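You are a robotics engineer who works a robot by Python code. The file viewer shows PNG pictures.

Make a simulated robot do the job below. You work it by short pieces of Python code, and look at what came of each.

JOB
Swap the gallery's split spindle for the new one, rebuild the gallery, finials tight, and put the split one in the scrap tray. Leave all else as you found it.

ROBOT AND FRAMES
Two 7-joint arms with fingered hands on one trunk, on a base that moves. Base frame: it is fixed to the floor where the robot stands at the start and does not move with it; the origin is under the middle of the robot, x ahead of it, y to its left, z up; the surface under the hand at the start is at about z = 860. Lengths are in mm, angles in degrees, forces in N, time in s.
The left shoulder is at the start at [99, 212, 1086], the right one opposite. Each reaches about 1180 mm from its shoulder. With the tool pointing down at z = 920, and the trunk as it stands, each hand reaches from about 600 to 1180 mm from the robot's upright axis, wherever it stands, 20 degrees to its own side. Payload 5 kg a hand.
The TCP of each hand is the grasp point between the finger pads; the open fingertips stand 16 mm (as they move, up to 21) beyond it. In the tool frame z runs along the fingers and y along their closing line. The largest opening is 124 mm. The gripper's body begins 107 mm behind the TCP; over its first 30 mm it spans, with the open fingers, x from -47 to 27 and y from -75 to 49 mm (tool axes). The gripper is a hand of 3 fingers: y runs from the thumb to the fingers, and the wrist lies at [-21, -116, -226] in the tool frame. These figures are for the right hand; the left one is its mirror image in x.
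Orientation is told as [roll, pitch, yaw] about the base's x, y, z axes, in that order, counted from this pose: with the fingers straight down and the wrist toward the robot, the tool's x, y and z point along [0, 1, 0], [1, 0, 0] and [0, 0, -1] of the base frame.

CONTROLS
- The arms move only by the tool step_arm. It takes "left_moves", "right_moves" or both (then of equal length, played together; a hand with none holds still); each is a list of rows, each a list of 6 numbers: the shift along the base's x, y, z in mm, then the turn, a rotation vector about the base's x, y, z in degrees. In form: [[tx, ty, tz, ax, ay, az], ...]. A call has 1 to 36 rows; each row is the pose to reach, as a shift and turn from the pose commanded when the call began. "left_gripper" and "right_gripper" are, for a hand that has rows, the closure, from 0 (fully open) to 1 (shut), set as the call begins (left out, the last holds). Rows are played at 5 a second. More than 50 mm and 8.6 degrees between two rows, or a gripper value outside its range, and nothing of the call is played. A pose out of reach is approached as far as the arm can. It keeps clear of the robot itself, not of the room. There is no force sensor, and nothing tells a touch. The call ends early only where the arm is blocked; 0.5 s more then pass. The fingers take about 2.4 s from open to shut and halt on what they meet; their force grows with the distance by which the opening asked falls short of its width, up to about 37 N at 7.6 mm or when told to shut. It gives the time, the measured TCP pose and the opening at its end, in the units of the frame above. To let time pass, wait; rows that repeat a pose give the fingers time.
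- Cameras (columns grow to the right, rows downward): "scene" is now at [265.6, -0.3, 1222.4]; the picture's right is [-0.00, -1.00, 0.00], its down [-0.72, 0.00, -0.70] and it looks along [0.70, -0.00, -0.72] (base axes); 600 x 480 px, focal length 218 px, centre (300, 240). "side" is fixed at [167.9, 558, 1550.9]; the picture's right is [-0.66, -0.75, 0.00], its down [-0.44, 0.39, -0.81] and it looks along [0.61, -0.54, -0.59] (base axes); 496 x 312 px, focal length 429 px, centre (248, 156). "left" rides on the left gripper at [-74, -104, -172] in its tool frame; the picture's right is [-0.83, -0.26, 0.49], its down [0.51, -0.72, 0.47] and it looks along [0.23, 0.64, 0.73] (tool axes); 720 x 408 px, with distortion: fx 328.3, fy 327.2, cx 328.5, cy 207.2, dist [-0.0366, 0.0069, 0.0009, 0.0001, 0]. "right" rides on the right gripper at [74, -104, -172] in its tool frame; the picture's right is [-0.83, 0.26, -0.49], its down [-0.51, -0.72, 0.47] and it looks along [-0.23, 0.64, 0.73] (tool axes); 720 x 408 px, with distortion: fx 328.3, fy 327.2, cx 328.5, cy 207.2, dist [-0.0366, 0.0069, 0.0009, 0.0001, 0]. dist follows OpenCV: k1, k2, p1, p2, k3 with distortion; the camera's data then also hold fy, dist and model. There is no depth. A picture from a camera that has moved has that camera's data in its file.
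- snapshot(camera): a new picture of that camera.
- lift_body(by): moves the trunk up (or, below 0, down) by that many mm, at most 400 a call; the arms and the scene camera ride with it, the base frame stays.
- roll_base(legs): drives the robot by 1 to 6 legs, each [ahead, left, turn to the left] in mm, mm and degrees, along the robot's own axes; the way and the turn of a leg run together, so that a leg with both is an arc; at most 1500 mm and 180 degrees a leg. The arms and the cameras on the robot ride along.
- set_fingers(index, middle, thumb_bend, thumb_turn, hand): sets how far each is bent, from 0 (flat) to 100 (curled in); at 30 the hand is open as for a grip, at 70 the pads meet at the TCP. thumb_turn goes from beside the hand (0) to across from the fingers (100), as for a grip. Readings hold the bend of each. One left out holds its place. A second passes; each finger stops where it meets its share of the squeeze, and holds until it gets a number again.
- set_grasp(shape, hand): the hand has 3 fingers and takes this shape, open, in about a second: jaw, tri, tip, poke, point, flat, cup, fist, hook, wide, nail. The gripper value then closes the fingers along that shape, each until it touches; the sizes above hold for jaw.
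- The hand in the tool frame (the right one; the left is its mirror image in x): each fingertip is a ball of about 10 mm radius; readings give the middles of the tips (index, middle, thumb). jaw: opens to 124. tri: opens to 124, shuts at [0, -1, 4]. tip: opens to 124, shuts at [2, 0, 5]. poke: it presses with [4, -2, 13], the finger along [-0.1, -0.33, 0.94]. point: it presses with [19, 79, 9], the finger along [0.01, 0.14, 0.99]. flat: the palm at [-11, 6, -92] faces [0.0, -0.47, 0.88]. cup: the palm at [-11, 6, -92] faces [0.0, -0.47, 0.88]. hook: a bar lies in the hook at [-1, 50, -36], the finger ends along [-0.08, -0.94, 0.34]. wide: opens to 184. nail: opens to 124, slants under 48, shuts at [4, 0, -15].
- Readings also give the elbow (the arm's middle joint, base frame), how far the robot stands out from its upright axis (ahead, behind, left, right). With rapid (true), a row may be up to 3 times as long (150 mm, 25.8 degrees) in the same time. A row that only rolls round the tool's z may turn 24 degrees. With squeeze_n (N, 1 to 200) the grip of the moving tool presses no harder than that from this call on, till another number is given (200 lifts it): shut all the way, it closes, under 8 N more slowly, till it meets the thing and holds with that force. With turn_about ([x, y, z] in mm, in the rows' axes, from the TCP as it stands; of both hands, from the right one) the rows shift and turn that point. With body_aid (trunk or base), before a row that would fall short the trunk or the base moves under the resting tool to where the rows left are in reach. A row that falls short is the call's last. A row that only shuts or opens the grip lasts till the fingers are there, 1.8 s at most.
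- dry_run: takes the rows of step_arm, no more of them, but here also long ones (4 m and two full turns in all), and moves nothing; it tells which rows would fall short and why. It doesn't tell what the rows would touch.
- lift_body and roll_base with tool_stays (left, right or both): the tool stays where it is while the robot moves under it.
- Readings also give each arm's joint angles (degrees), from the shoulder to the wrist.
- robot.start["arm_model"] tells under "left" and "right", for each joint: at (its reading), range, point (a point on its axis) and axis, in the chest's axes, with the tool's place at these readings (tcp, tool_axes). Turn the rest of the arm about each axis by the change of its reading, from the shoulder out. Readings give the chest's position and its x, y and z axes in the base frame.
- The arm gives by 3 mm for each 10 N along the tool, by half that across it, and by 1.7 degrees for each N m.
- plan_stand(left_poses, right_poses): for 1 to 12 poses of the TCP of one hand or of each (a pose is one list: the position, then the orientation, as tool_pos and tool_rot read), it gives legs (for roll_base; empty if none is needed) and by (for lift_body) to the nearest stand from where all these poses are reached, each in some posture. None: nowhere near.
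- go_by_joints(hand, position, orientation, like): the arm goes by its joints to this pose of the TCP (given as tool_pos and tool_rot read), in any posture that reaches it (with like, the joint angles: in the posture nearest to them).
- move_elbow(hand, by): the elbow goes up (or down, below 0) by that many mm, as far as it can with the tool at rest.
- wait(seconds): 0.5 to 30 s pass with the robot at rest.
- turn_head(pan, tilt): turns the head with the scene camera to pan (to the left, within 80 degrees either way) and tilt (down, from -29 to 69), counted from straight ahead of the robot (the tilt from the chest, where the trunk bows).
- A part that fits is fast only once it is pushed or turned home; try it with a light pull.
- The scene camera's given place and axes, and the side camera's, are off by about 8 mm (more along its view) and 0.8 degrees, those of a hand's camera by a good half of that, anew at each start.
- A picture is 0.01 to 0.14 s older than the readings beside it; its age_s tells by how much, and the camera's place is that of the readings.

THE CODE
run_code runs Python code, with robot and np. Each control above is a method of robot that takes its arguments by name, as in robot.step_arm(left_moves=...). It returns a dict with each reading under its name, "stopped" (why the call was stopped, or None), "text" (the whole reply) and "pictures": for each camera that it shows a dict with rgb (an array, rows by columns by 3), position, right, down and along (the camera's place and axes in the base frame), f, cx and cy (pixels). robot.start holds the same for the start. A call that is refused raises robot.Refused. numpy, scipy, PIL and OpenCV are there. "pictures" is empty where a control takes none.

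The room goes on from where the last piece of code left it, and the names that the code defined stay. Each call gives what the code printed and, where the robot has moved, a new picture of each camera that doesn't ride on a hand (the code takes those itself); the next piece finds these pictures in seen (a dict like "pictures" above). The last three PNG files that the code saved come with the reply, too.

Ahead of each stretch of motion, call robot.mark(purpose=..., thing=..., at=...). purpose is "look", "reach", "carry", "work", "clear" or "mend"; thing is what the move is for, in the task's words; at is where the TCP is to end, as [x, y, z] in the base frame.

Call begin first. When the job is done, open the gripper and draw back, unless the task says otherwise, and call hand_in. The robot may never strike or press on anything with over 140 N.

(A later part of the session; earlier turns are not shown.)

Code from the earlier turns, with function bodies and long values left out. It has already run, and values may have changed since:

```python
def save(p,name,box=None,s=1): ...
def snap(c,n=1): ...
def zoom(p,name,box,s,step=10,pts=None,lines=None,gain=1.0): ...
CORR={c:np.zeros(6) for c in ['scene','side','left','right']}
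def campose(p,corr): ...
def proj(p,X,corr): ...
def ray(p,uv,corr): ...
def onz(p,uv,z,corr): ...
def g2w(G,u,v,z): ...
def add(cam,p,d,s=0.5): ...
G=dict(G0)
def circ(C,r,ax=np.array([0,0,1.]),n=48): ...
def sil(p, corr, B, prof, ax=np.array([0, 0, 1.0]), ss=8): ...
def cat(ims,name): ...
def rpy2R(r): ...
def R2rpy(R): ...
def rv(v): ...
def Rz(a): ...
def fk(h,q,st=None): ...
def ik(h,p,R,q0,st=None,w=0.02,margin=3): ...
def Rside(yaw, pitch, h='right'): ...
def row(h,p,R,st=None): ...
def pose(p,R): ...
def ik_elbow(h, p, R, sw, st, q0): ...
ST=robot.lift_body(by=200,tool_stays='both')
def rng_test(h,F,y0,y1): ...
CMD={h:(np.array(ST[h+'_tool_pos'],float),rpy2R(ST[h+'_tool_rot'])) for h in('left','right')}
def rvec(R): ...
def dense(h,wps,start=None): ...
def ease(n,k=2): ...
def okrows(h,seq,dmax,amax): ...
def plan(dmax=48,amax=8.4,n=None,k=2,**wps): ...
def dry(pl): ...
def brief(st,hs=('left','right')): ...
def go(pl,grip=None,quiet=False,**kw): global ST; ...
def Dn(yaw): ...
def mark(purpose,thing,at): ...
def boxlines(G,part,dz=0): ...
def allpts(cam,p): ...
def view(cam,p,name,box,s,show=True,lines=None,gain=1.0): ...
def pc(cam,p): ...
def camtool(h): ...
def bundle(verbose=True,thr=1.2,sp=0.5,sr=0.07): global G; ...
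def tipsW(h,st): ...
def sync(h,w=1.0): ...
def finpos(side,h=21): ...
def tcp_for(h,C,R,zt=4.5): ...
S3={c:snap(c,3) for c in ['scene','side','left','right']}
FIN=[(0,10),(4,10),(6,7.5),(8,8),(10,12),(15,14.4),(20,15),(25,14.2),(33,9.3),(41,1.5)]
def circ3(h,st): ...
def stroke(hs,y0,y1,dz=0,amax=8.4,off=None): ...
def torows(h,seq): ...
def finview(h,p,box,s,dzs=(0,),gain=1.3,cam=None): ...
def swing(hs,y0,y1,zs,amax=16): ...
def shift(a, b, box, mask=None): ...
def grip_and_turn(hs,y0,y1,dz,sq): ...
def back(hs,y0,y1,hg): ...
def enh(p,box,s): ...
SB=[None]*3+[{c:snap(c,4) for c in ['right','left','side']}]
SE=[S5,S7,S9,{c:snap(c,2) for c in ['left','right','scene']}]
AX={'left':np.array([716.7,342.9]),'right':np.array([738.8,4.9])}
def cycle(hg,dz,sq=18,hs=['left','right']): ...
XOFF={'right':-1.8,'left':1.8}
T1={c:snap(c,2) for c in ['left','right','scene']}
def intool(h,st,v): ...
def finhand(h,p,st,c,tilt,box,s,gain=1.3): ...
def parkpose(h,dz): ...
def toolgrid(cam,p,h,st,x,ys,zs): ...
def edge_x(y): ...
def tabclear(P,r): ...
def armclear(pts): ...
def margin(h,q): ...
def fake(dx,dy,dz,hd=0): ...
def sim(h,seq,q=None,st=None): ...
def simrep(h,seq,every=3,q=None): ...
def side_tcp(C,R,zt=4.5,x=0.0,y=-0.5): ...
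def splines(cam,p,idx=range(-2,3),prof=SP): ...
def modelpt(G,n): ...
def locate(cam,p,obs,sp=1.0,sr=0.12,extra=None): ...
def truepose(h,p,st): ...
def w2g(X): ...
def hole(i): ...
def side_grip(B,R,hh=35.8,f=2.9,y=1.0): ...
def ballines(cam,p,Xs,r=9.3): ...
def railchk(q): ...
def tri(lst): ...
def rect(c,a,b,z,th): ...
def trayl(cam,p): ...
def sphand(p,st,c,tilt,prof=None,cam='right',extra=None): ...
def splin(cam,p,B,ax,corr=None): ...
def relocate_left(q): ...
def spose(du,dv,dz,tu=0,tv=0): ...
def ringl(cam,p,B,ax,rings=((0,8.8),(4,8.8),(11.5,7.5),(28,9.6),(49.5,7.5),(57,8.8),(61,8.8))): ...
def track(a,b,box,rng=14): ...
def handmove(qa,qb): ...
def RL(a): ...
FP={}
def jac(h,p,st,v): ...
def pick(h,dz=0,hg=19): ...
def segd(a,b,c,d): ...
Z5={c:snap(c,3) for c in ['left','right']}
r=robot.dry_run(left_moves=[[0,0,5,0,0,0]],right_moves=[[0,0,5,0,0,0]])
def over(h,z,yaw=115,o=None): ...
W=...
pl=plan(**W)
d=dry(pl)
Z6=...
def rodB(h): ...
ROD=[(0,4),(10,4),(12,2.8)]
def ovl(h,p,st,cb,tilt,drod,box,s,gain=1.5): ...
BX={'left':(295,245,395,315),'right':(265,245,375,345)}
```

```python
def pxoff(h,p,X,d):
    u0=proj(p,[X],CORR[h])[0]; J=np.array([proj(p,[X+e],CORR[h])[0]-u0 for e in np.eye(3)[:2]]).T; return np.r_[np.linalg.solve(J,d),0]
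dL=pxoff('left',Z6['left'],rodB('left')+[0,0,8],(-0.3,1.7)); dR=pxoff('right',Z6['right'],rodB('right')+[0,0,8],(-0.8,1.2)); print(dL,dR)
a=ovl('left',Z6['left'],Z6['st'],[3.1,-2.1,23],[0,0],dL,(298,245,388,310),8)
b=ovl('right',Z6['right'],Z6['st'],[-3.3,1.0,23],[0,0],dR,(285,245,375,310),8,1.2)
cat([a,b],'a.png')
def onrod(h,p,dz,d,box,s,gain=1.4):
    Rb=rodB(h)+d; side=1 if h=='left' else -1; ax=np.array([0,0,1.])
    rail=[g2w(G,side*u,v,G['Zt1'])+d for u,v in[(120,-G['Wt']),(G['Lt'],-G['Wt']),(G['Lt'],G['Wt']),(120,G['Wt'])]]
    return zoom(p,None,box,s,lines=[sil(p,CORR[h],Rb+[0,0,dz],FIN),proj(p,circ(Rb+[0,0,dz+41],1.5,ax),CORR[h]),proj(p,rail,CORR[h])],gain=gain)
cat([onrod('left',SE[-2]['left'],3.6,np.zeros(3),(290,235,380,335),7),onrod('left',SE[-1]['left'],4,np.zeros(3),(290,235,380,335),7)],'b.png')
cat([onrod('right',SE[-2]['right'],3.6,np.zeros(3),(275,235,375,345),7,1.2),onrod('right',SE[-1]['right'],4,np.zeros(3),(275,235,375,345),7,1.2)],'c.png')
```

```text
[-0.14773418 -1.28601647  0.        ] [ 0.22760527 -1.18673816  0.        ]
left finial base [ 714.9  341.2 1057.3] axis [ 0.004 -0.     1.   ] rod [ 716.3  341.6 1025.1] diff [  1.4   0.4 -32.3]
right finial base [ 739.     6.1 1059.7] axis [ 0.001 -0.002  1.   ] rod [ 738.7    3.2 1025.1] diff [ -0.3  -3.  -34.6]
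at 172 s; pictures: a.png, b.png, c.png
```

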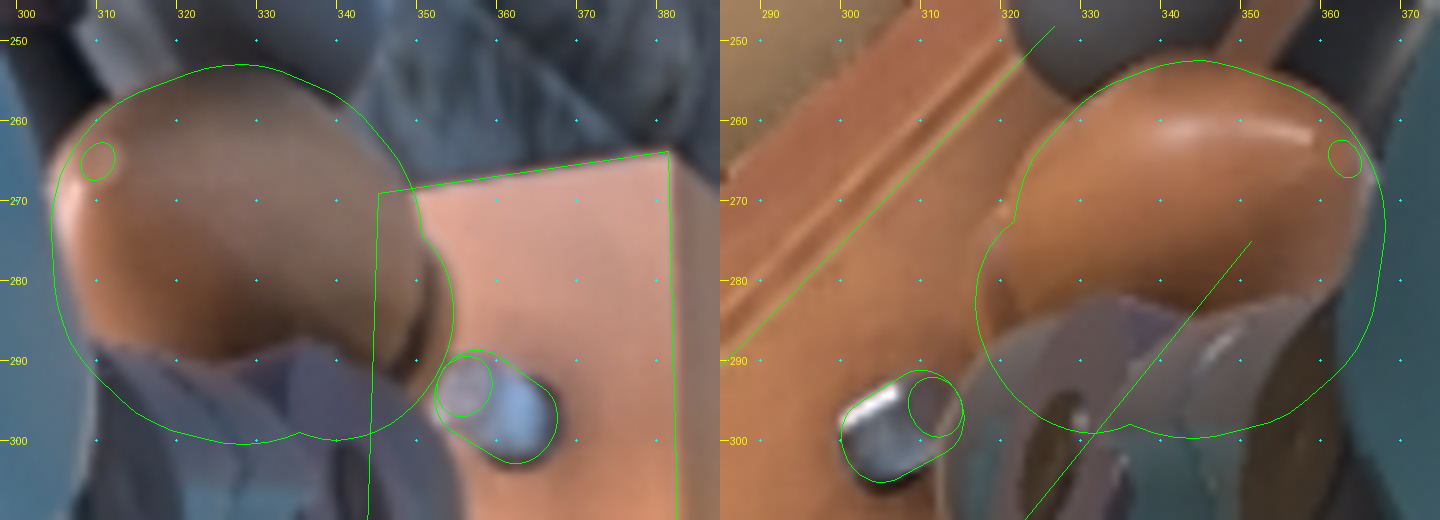

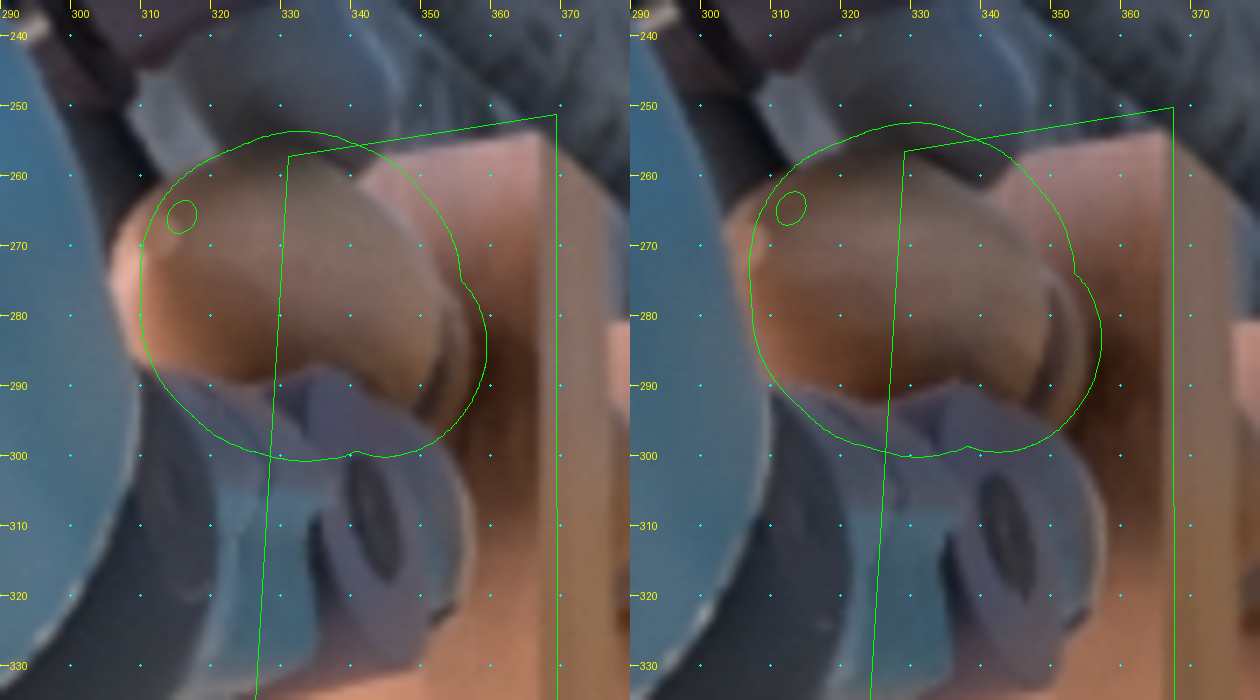

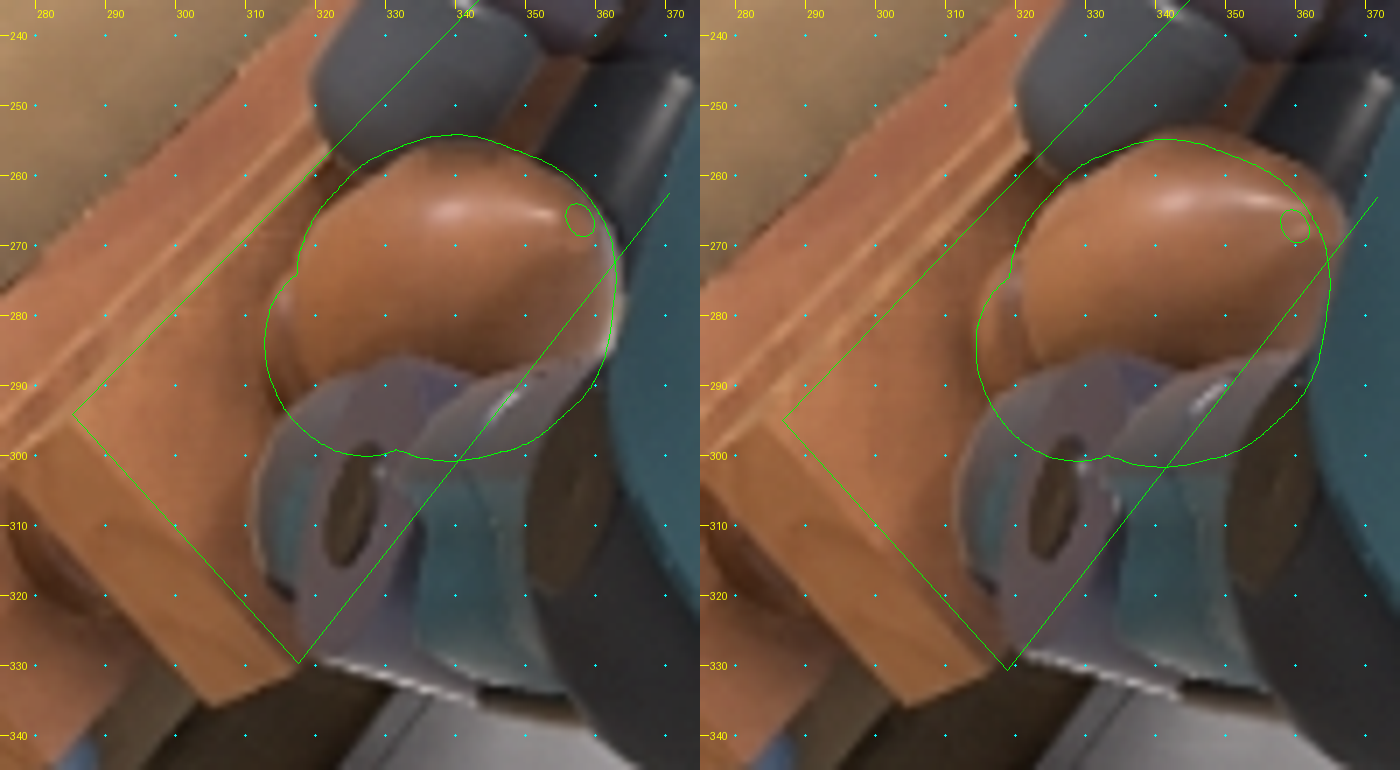

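```python
tl=np.r_[CMD['left'][0][:2]+[1.2,0.4],1062.5]; tr=np.r_[CMD['right'][0][:2]+[-0.3,-3.0],1062.0]
pl=plan(dmax=9,k=1,left=[(tl,Dn(115))],right=[(tr,Dn(115))]); print(len(pl['left']))
mark('carry','finials',tl)
go(pl)
Z7={c:snap(c,4) for c in ['left','right','scene']}; Z7['st']=ST
FB={'left':np.array([3.1,-2.1,23]),'right':np.array([-3.3,1.0,23])}
ovl('left',Z7['left'],Z7['st'],FB['left'],[0,0],dL,BX['left'],13).save('a.png')
ovl('right',Z7['right'],Z7['st'],FB['right'],[0,0],dR,BX['right'],11,1.2).save('b.png')
cat([zoom(Z7['scene'],None,(160,185,195,225),16),zoom(Z7['scene'],None,(278,180,313,220),16)],'c.png')
```

```text
4
left t 172.8 pos [ 718.6  344.7 1061.6] rot [0.1, -0.2, 114.7] err [-0.7  0.2 -0.9] [ 0.14  0.17 -0.3 ] open 19.2 elbow [420.3, 503.3, 1404.8] q [133, 41, -121, 92, 92, -108, 159] tips [[-9.1, 19.9, 4.6], [16.2, 15.9, 4.5], [0.3, -21.7, 3.2]]
right t 172.8 pos [7.3530e+02 8.0000e-01 1.0621e+03] rot [0.0, -0.1, 115.0] err [-0.7  0.1  0.1] [ 0.09  0.04 -0.  ] open 20.2 elbow [493.2, -397.4, 1207.9] q [100, 27, -71, 79, 110, -85, -64] tips [[8.3, 20.4, 5.1], [-15.8, 19.2, 4.9], [-0.1, -19.7, 2.3]]
left finial base [ 716.6  341.6 1038.6] axis [ 0.003 -0.002  1.   ] rod [ 716.3  341.6 1025.1] diff [ -0.3   0.  -13.5]
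right finial base [ 737.9    3.1 1039.1] axis [ 0.001 -0.002  1.   ] rod [ 738.7    3.2 1025.1] diff [  0.9   0.  -14. ]
at 173 s; pictures: scene, side, a.png, b.png, c.png
```

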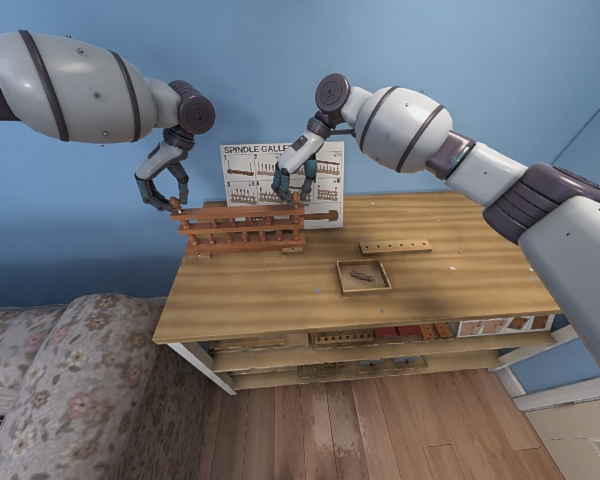

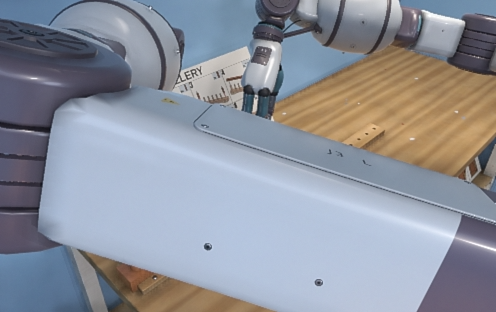

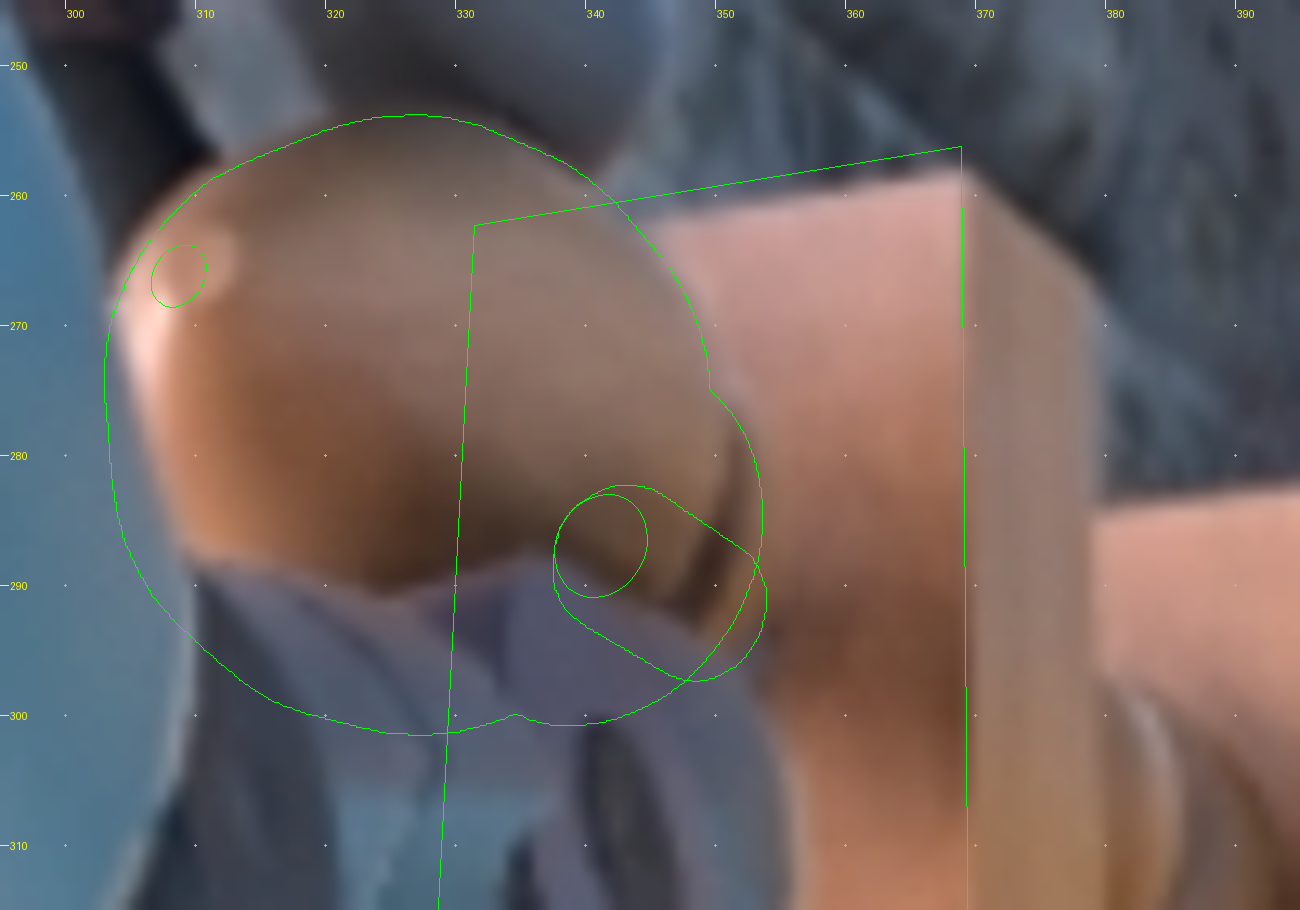

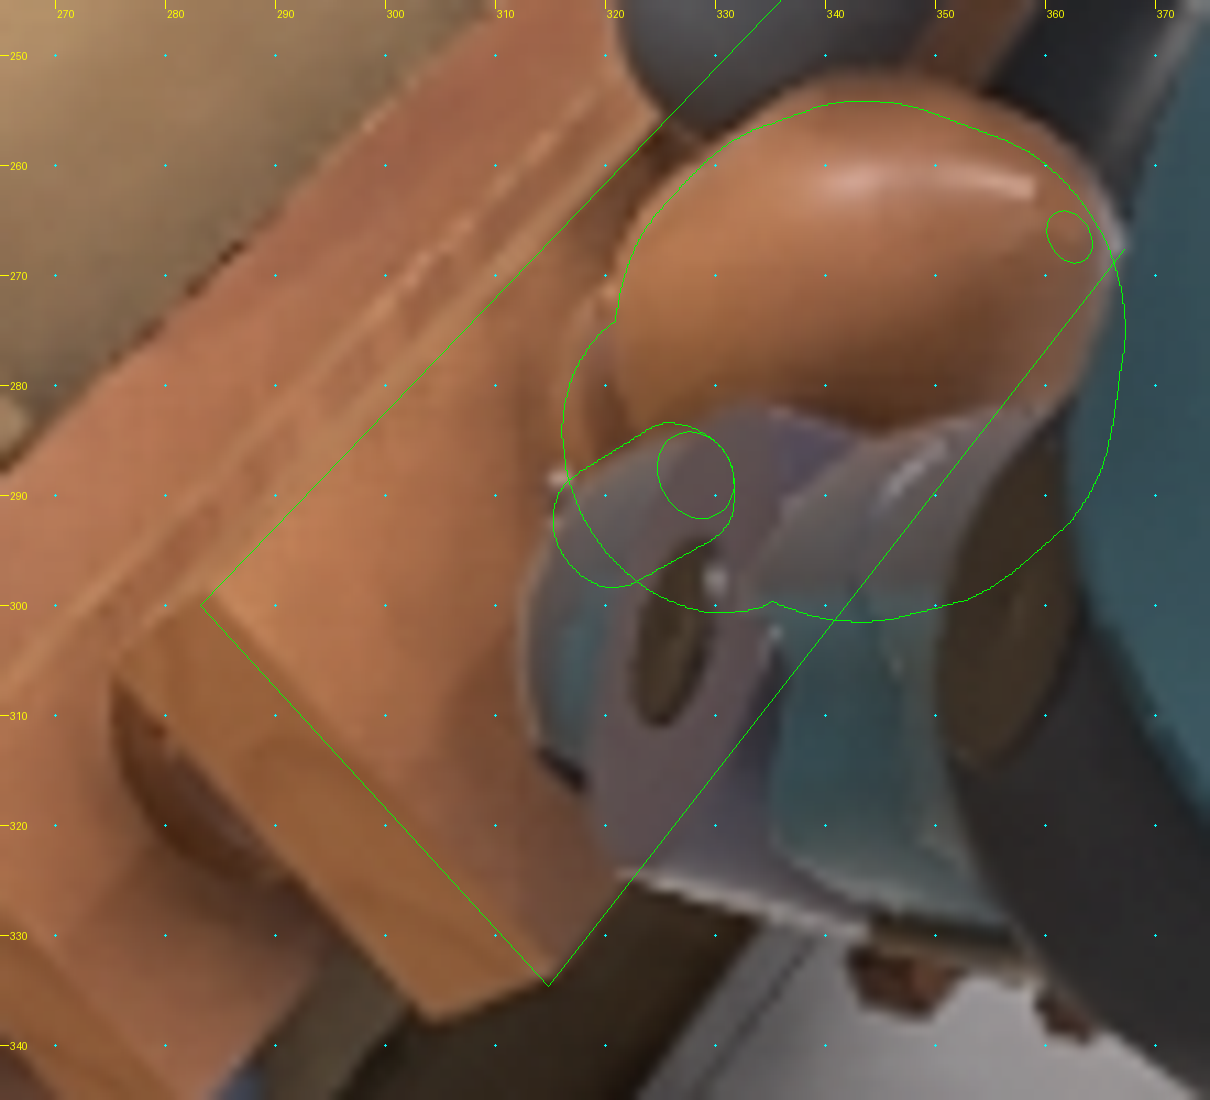

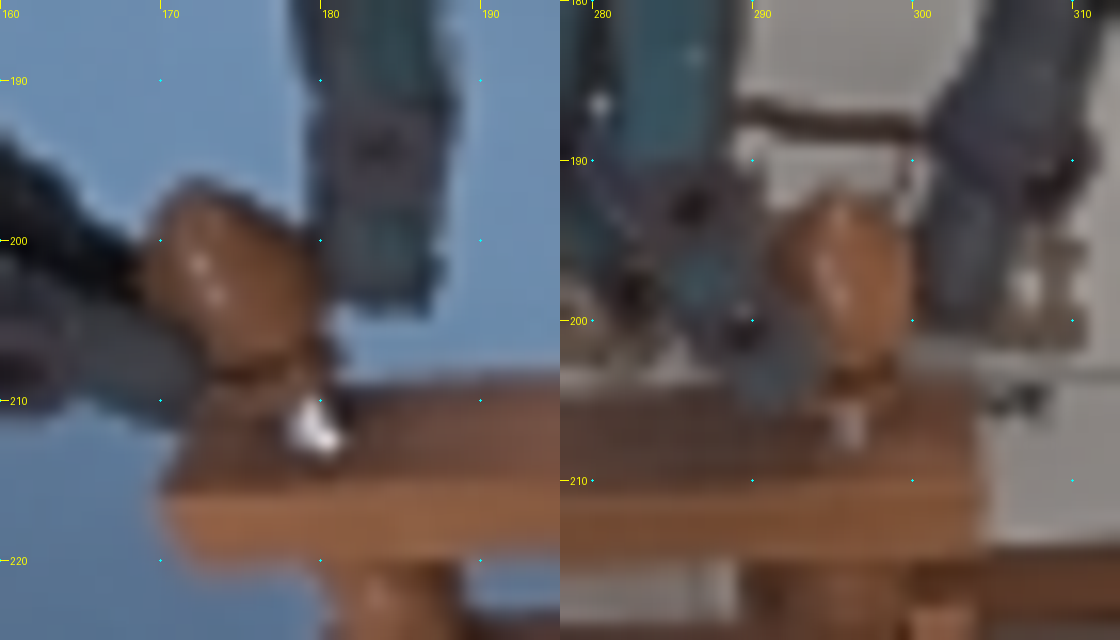

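```python
sc=snap('scene',8)
ims=[]
for h,box in(('left',(165,190,190,222)),('right',(284,186,309,218))):
    side=1 if h=='left' else -1
    rail=[g2w(G,side*u,v,G['Zt1']) for u,v in[(120,-G['Wt']),(G['Lt'],-G['Wt']),(G['Lt'],G['Wt']),(120,G['Wt'])]]
    ims.append(zoom(sc,None,box,26,step=5,lines=[sil(sc,CORR['scene'],rodB(h)+[0,0,13.7],FIN),sil(sc,CORR['scene'],rodB(h),ROD),proj(sc,rail,CORR['scene'])],gain=1.4))
cat(ims,'a.png')
for h,b in(('left',(312,252,345,285)),('right',(322,250,360,280))): print(h,shift(Z6[h],Z7[h],b))
print(pxoff('left',Z7['left'],rodB('left')+[0,0,6],(-0.4,2.5)),pxoff('right',Z7['right'],rodB('right')+[0,0,6],(-0.3,0.8)))
```

```text
left [-0.03  0.01]
right [0.09 0.03]
[-0.14444669 -1.80693693  0.        ] [ 0.25302347 -0.62684997  0.        ]
at 173 s; pictures: a.png
```

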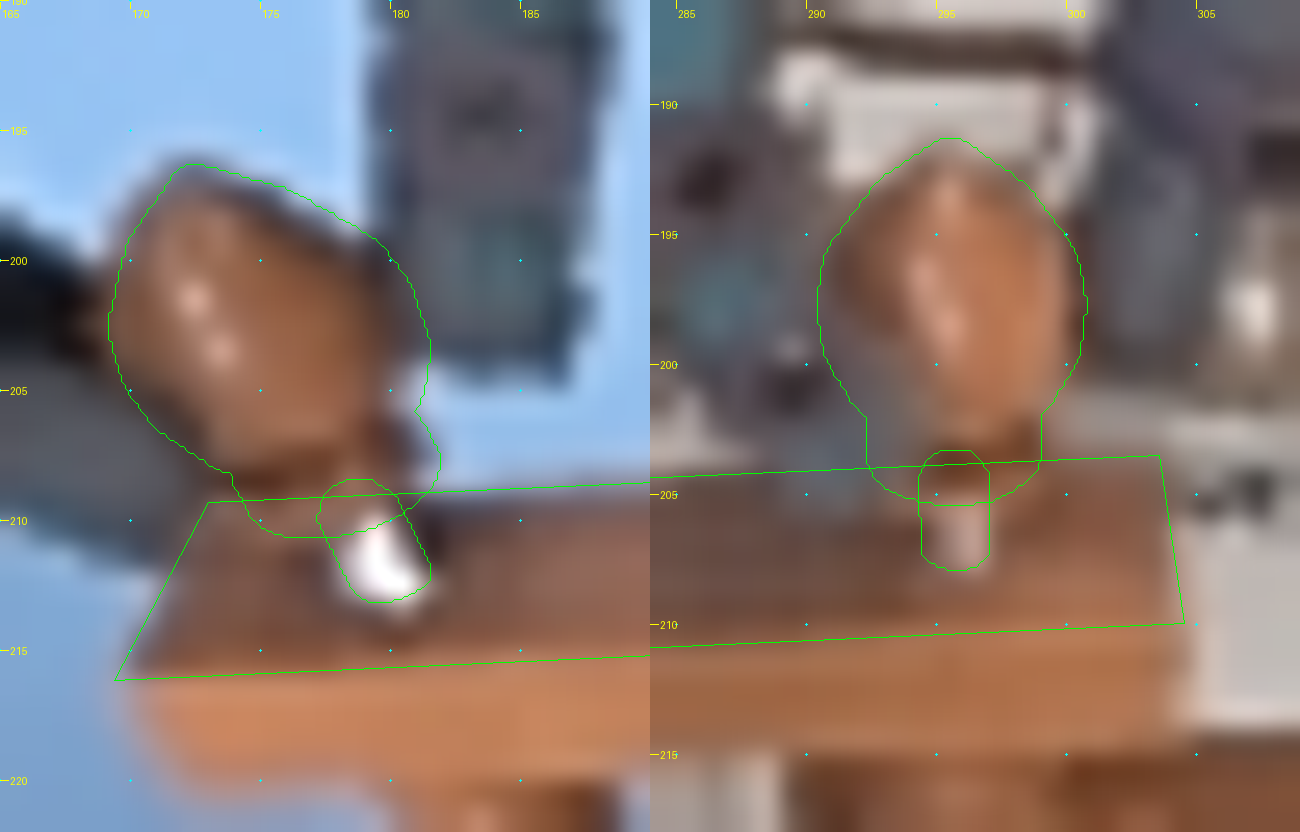

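```python
cl=CMD['left'][0]+[-0.4,-2.0,0]; cr=CMD['right'][0]+[0.9,-0.7,0]
zs=(0,-1,-2.5,-4.5,-7,-9.5)
pl={'left':[(cl+[0,0,z],Dn(115)) for z in zs],'right':[(cr+[0,0,z*1.04],Dn(115)) for z in zs]}
mark('carry','finials',pl['left'][-1][0])
go(pl)
Z8={c:snap(c,4) for c in ['left','right','scene']}; Z8['st']=ST
for h,b in(('left',(312,252,345,285)),('right',(322,250,360,280))): print(h,shift(Z7[h],Z8[h],b))
cat([zoom(q['left'],None,(290,235,380,335),7,gain=1.4) for q in (SE[-1],Z8)],'a.png')
cat([zoom(q['right'],None,(275,235,375,345),7,gain=1.2) for q in (SE[-1],Z8)],'b.png')
def scenechk(sc,dz,name='c.png'):
    ims=[]
    for h,box in(('left',(165,190,190,222)),('right',(284,186,309,218))):
        side=1 if h=='left' else -1
        rail=[g2w(G,side*u,v,G['Zt1']) for u,v in[(120,-G['Wt']),(G['Lt'],-G['Wt']),(G['Lt'],G['Wt']),(120,G['Wt'])]]
        ims.append(zoom(sc,None,box,24,step=5,lines=[sil(sc,CORR['scene'],rodB(h)+[0,0,dz],FIN),proj(sc,rail,CORR['scene'])],gain=1.4))
    cat(ims,name)
scenechk(Z8['scene'],4)
```

```text
left t 174.5 pos [ 718.9  342.5 1053.3] rot [0.1, -0.2, 114.7] err [-0.  -0.   0.3] [ 0.14  0.17 -0.3 ] open 20.5 elbow [420.7, 504.7, 1400.5] q [132, 41, -121, 92, 92, -108, 160] tips [[-7.9, 20.5, 5.2], [16.6, 16.6, 5.4], [0.3, -21.7, 3.2]]
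right t 174.5 pos [ 7.3660e+02 -1.0000e-01  1.0534e+03] rot [0.0, -0.1, 115.0] err [-0.3 -0.1  1.3] [ 0.09  0.04 -0.  ] open 22.3 elbow [493.3, -401.9, 1206.6] q [100, 27, -71, 79, 110, -85, -64] tips [[8.2, 19.4, 4.5], [-14.7, 20.6, 3.8], [0.3, -19.7, 3.1]]
left [-1.05  0.  ]
right [-0.07  0.47]
at 174 s; pictures: scene, side, a.png, b.png, c.png
```

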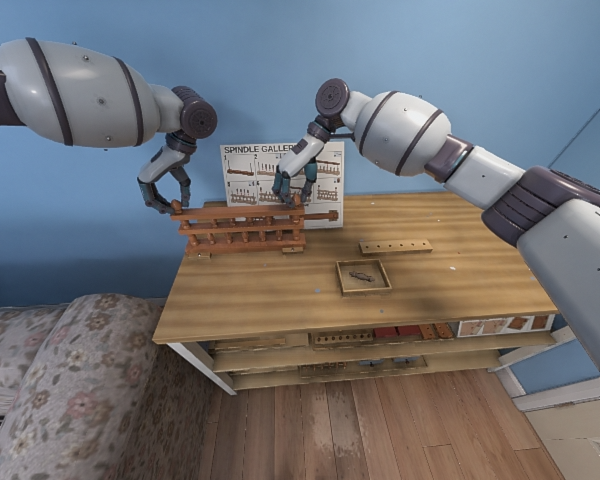

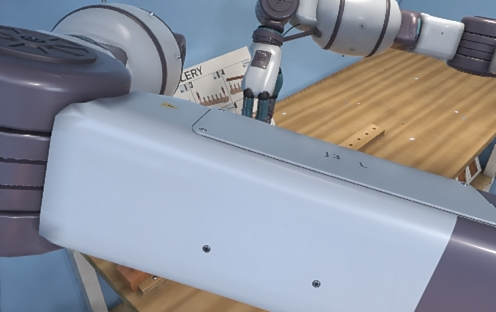

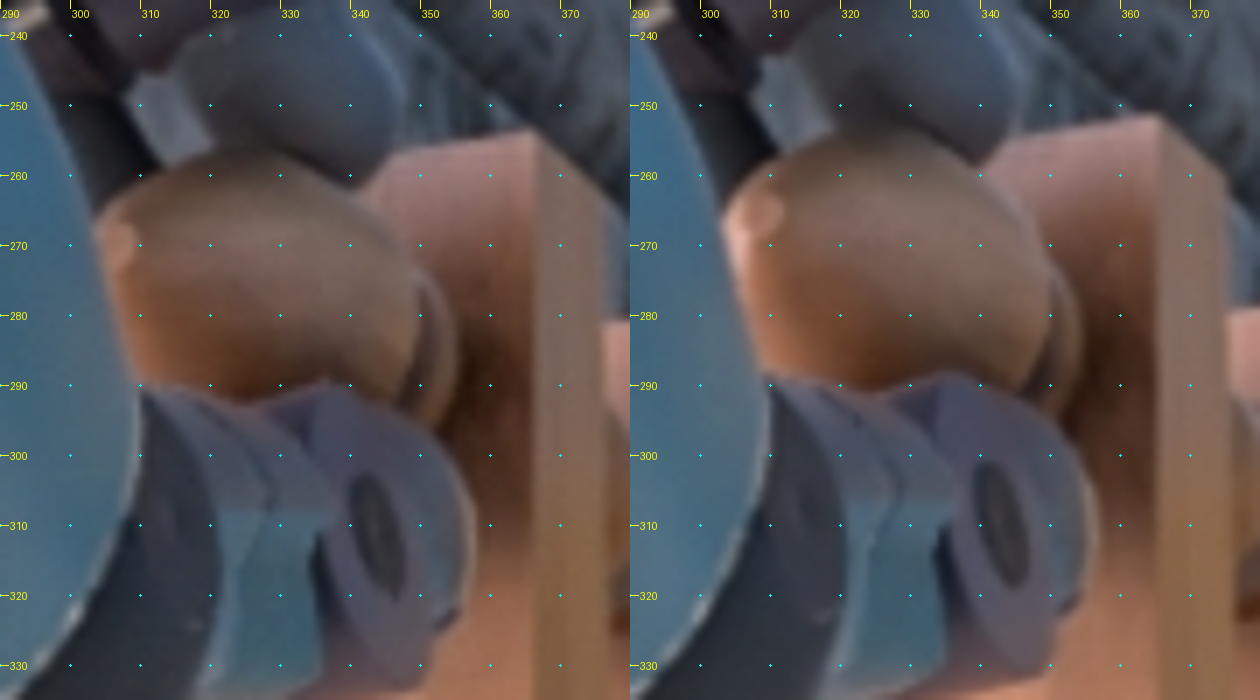

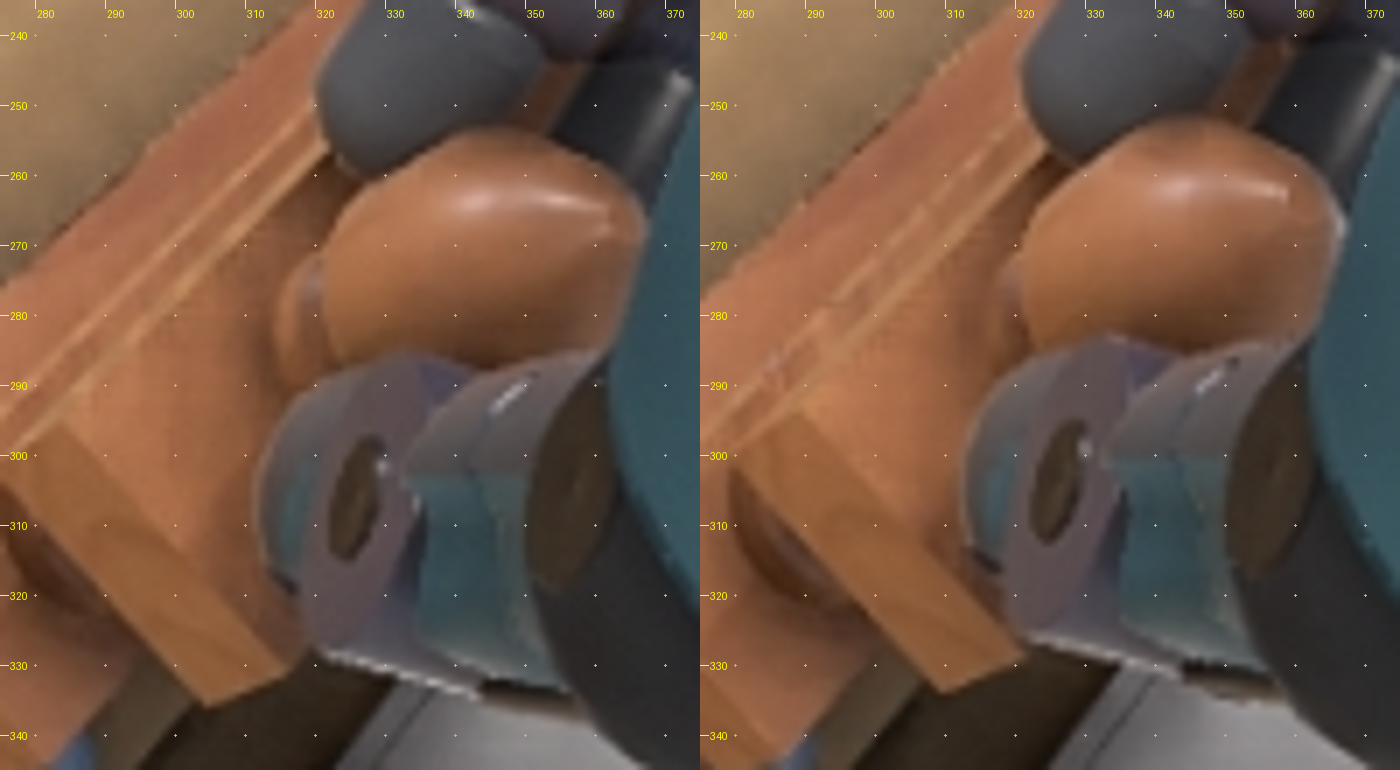

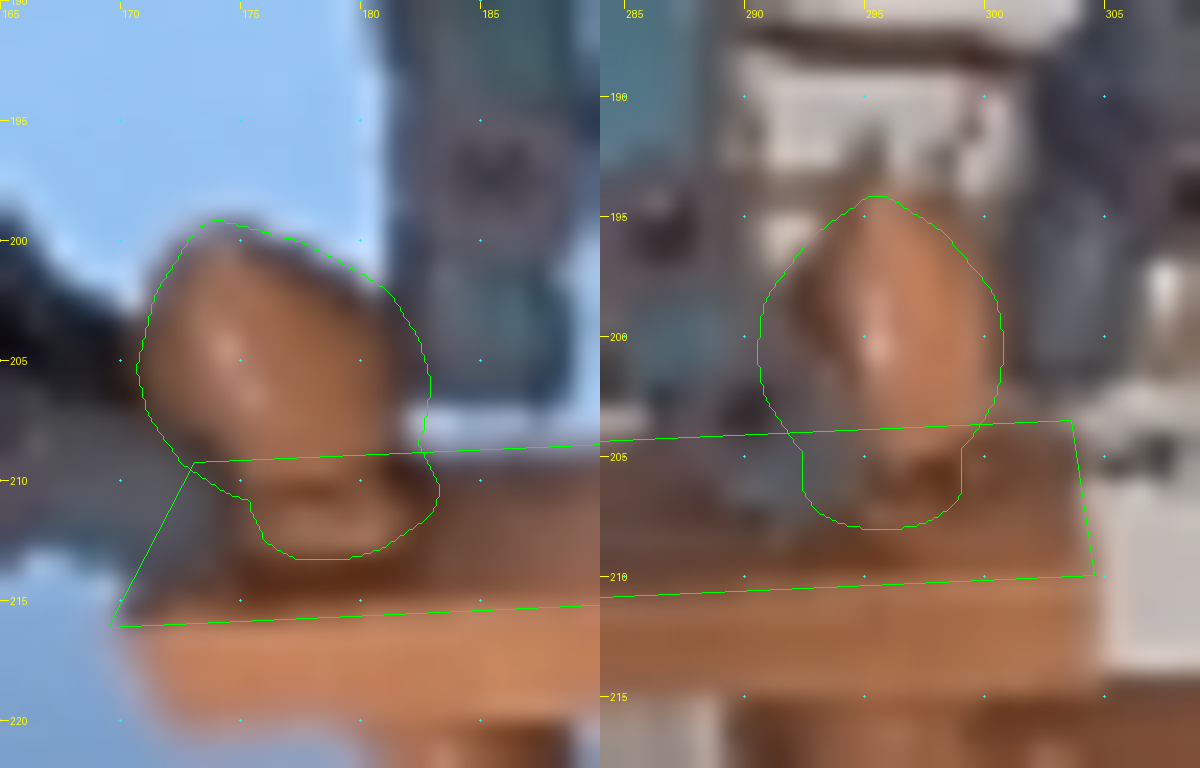

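```python
O1={'left':np.array([2.5,-1.2,0]),'right':np.array([-3.1,1.3,0])}
AXP={h:(CMD[h][0]+Dn(115)@O1[h])[:2] for h in O1}; print(AXP)
def axis(h,y): t=(y+115)/230; return AX[h]*(1-t)+AXP[h]*t
def stroke2(hs,y0,y1,dz,off=None,amax=8.4,front=False):
    n=1
    while np.max(np.abs(np.diff(np.r_[0,ease(n)])))*abs(y1-y0)>amax: n+=1
    pl={}
    for h in hs:
        z0=CMD[h][0][2]; o=off[h] if off else np.array([XOFF[h],-0.5,0]); d=dz[h] if isinstance(dz,dict) else dz
        pl[h]=[(np.r_[axis(h,y0+(y1-y0)*t),z0+d*((0.7*min(1,t*6)+0.3*t) if front else t)]-Dn(y0+(y1-y0)*t)@o,Dn(y0+(y1-y0)*t)) for t in ease(n)]
    return pl
HS=['left','right']
pl=stroke2(HS,115,-115,-2.6,O1,front=True); d=dry(pl); print(len(pl['left']),d)
if d==['every row is in reach']:
    mark('work','finials',pl['left'][-1][0])
    go(pl)
    for h in HS: print(h,circ3(h,ST),ST[h+'_bend'])
    K=[{c:snap(c,4) for c in ['left','right','scene','side']}]; K[-1]['st']=ST
    cat([zoom(q['right'],None,(285,235,400,345),6,gain=1.4) for q in (S3,K[-1])],'a.png')
    cat([zoom(q['side'],None,(108,185,143,225),12,gain=1.3) for q in (S3,SB[-1],K[-1])],'b.png')
    scenechk(K[-1]['scene'],3.4)
```

```text
{'left': array([717.16141733, 340.36975177]), 'right': array([739.1224886,   2.5049856])}
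30 ['every row is in reach']
left t 181.3 pos [ 713.3  343.8 1050.4] rot [0.0, -0.1, -115.0] err [-0.6  0.9  0. ] [-0.09  0.04  0.  ] open 18.6 elbow [366.3, 576.9, 1332.2] q [121, 54, -106, 78, 134, -85, -96] tips [[-8.3, 18.4, 5.2], [15.9, 15.5, 4.9], [-0.1, -23.4, 2.7]]
right t 181.3 pos [ 742.4    2.7 1048.8] rot [0.2, -0.1, -115.0] err [ 0.2 -2.1 -0.7] [-0.18 -0.14  0.  ] open 21.0 elbow [515.8, -209.4, 1429.3] q [131, 3, -124, 72, 115, -104, 172] tips [[9.5, 19.6, 4.0], [-14.8, 18.9, 4.1], [0.6, -21.4, 2.6]]
left (array([ 1.6, -1.4]), np.float64(22.1), array([ 715.3,  344.3, 1046.1])) [65.0, 66.0, 62.0, 100.0]
right (array([-2.1,  0.7]), np.float64(22.2), array([ 740.2,    3. , 1045.2])) [65.0, 64.0, 64.0, 100.0]
at 181 s; pictures: scene, side, a.png, b.png, c.png
```

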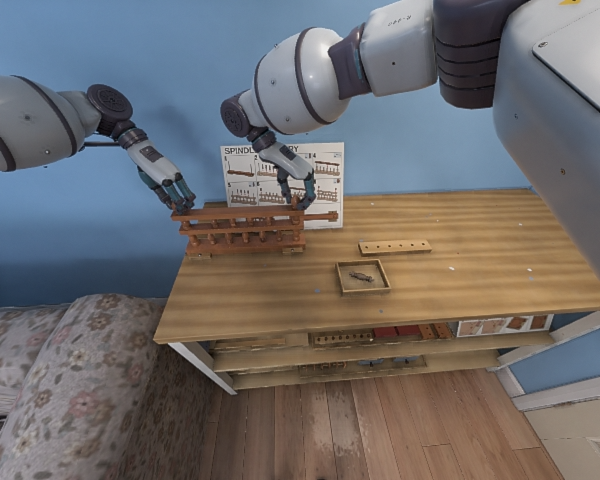

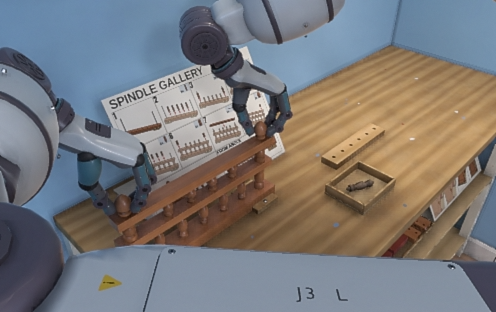

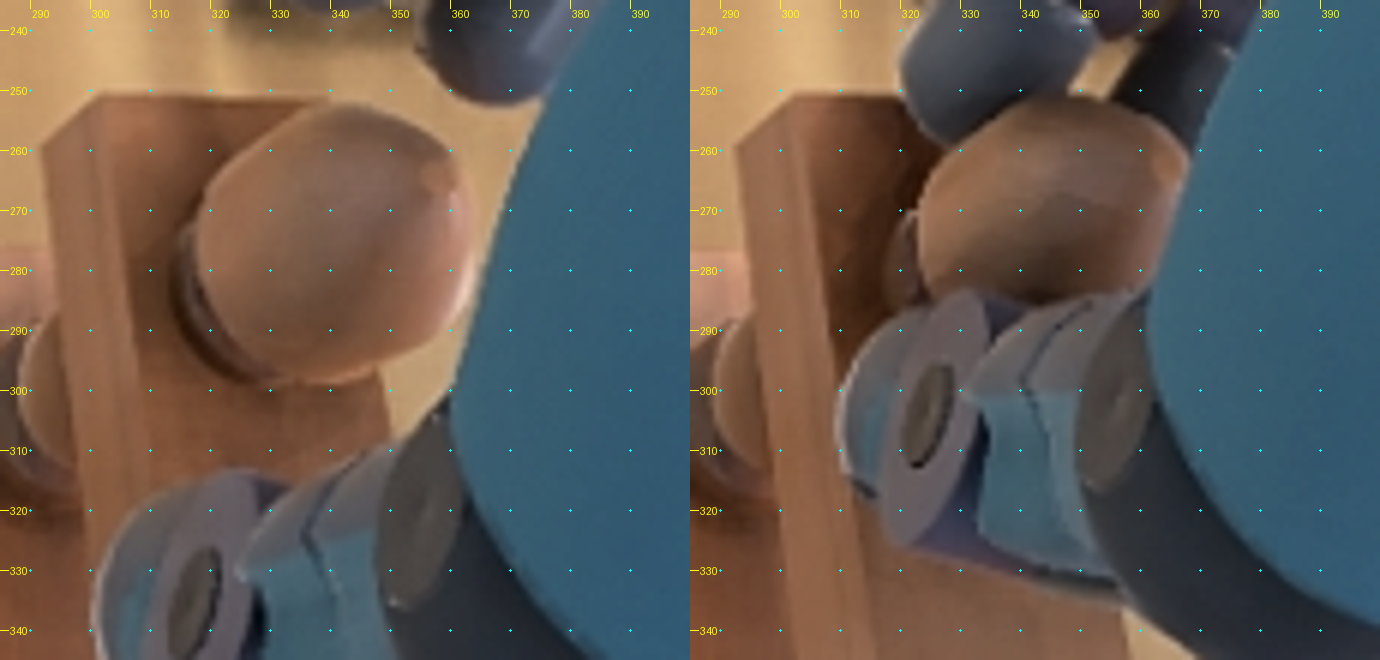

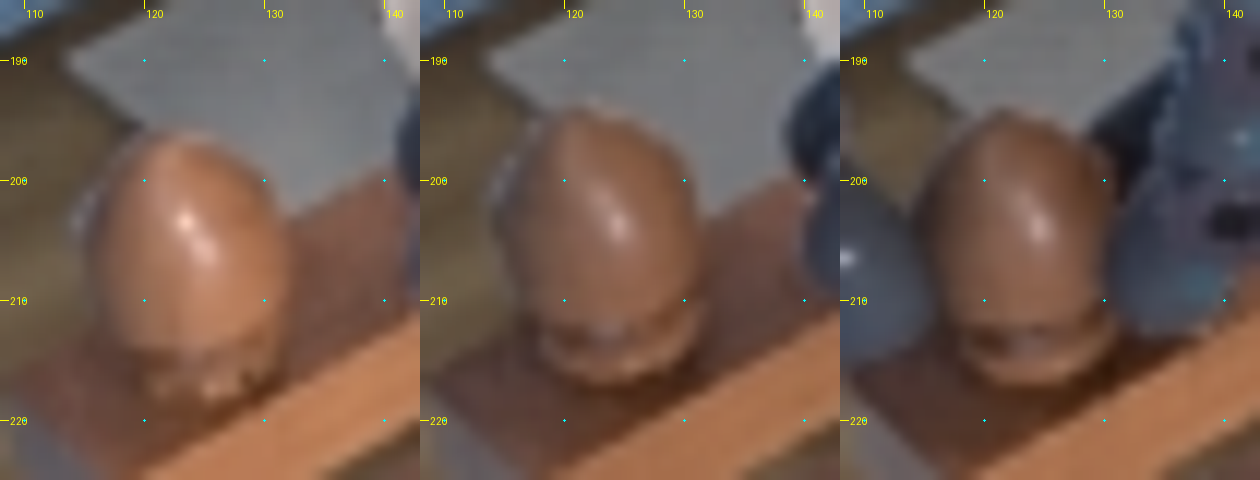

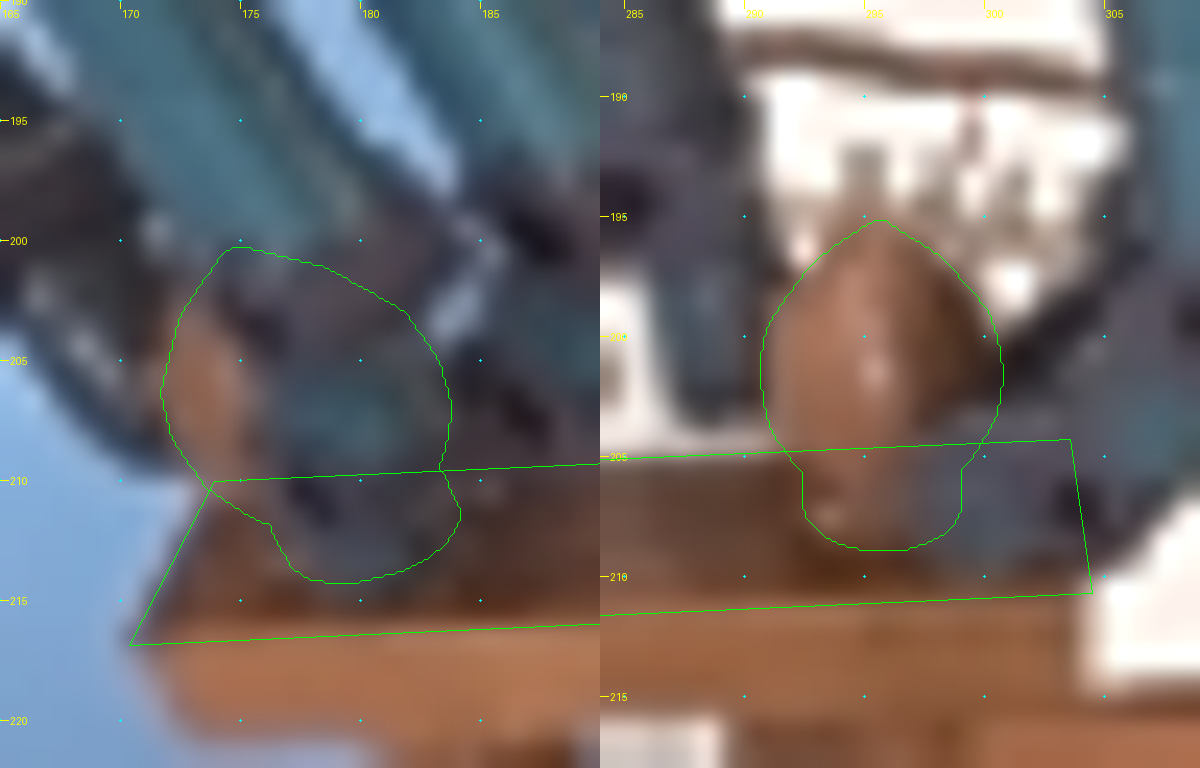

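```python
AX={'left':np.array([716.3,343.4]),'right':np.array([739.2,3.9])}
def back2(hs,y0,y1,hg,amax=16):
    n=1
    while np.max(np.abs(np.diff(np.r_[0,ease(n)])))*abs(y1-y0)>amax: n+=1
    ys=y0+(y1-y0)*ease(n); pl={}
    for h in hs:
        z=G['Zt1']+(hg[h] if isinstance(hg,dict) else hg)+4.5; o=np.array([XOFF[h],-0.5,0]); c=np.r_[axis(h,0),z]
        pl[h]=[CMD[h]]+[(c,Dn(y)) for y in ys[:-1]]+[(np.r_[axis(h,y1),z]-Dn(y1)@o,Dn(y1))]
    d=dry(pl)
    if d!=['every row is in reach']: print(d); return False
    mark('work','finials',pl[hs[0]][-1][0])
    return go(pl,grip={h:0.58 for h in hs},quiet=True)
def turn2(hs,y0,y1,dz,sq):
    pl=stroke2(hs,y0,y1,dz)
    for h in hs: pl[h]=[CMD[h]]+pl[h]
    d=dry(pl)
    if d!=['every row is in reach']: print(d); return False
    mark('work','finials',pl[hs[0]][-1][0])
    ok=go(pl,grip={h:1 for h in hs},squeeze_n=sq)
    for h in hs: print(h,circ3(h,ST),ST[h+'_bend'])
    return ok
KB=[]
def heights(q):
    return {nm:shift(S3['side'],q['side'],b).tolist() for nm,b in(('L',(118,194,128,216)),('R',(256,120,266,138)))}
def cyc(hg,dz=-1.2,sq=10,hs=HS):
    if not back2(hs,-115,115,hg): return
    KB.append({c:snap(c,3) for c in ['left','right','scene']}); KB[-1]['st']=ST
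    if not turn2(hs,115,-115,dz,sq): return
    K.append({c:snap(c,4) for c in ['left','right','scene','side']}); K[-1]['st']=ST
    print([heights(q) for q in K])
    cat([zoom(KB[-1]['left'],None,(290,235,380,335),7,gain=1.4),zoom(KB[-1]['right'],None,(275,235,375,335),7,gain=1.2)],'a.png')
    cat([zoom(q['side'],None,(108,185,143,225),10,gain=1.3) for q in (S3,K[-2],K[-1])]+[zoom(q['side'],None,(250,115,272,145),13,gain=1.3) for q in (S3,K[-1])],'b.png')
    cat([zoom(q['right'],None,(285,235,400,345),6,gain=1.4) for q in (K[-2],K[-1])],'c.png')
print('ref',[heights(q) for q in SB])
cyc(22.5)
```

```text
ref [{'L': [-0.0, -0.0], 'R': [0.0, -0.0]}, {'L': [0.06, 0.03], 'R': [0.08, -0.13]}, {'L': [-0.09, -0.56], 'R': [0.12, -0.29]}, {'L': [-0.22, -0.92], 'R': [0.22, -0.47]}, {'L': [-0.4, -1.28], 'R': [0.28, -0.61]}, {'L': [-0.17, -1.46], 'R': [0.38, -0.65]}, {'L': [-0.37, -1.69], 'R': [0.32, -0.84]}]
left t 195.3 pos [ 715.5  344.3 1052.6] rot [0.5, -0.1, -115.1] err [1.  0.6 1.7] [-0.3  -0.41 -0.1 ] open 18.7 elbow [364.2, 575.2, 1340.5] q [119, 54, -106, 77, 134, -85, -97] tips [[-7.6, 19.4, 3.7], [16.7, 17.2, 6.6], [0.0, -21.9, 3.9]]
right t 195.3 pos [ 739.7    3.4 1051.6] rot [0.4, -0.1, -114.8] err [-0.9  0.7  0.7] [-0.26 -0.32  0.2 ] open 16.7 elbow [517.6, -212.3, 1430.1] q [129, 4, -123, 72, 114, -104, 172] tips [[8.4, 18.2, 5.0], [-16.1, 15.7, 4.8], [-0.5, -21.0, 3.9]]
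left (array([ 2.9, -0. ]), np.float64(22.1), array([ 718.2,  343.1, 1047.9])) [64.0, 65.0, 64.0, 100.0]
right (array([-2.1, -0. ]), np.float64(21.0), array([ 737.8,    4.3, 1047. ])) [64.0, 66.0, 63.0, 100.0]
[{'L': [-0.69, -1.43], 'R': [-0.78, -1.51]}, {'L': [-0.57, -0.85], 'R': [-0.59, -1.35]}]
at 195 s; pictures: scene, side, a.png, b.png, c.png
```

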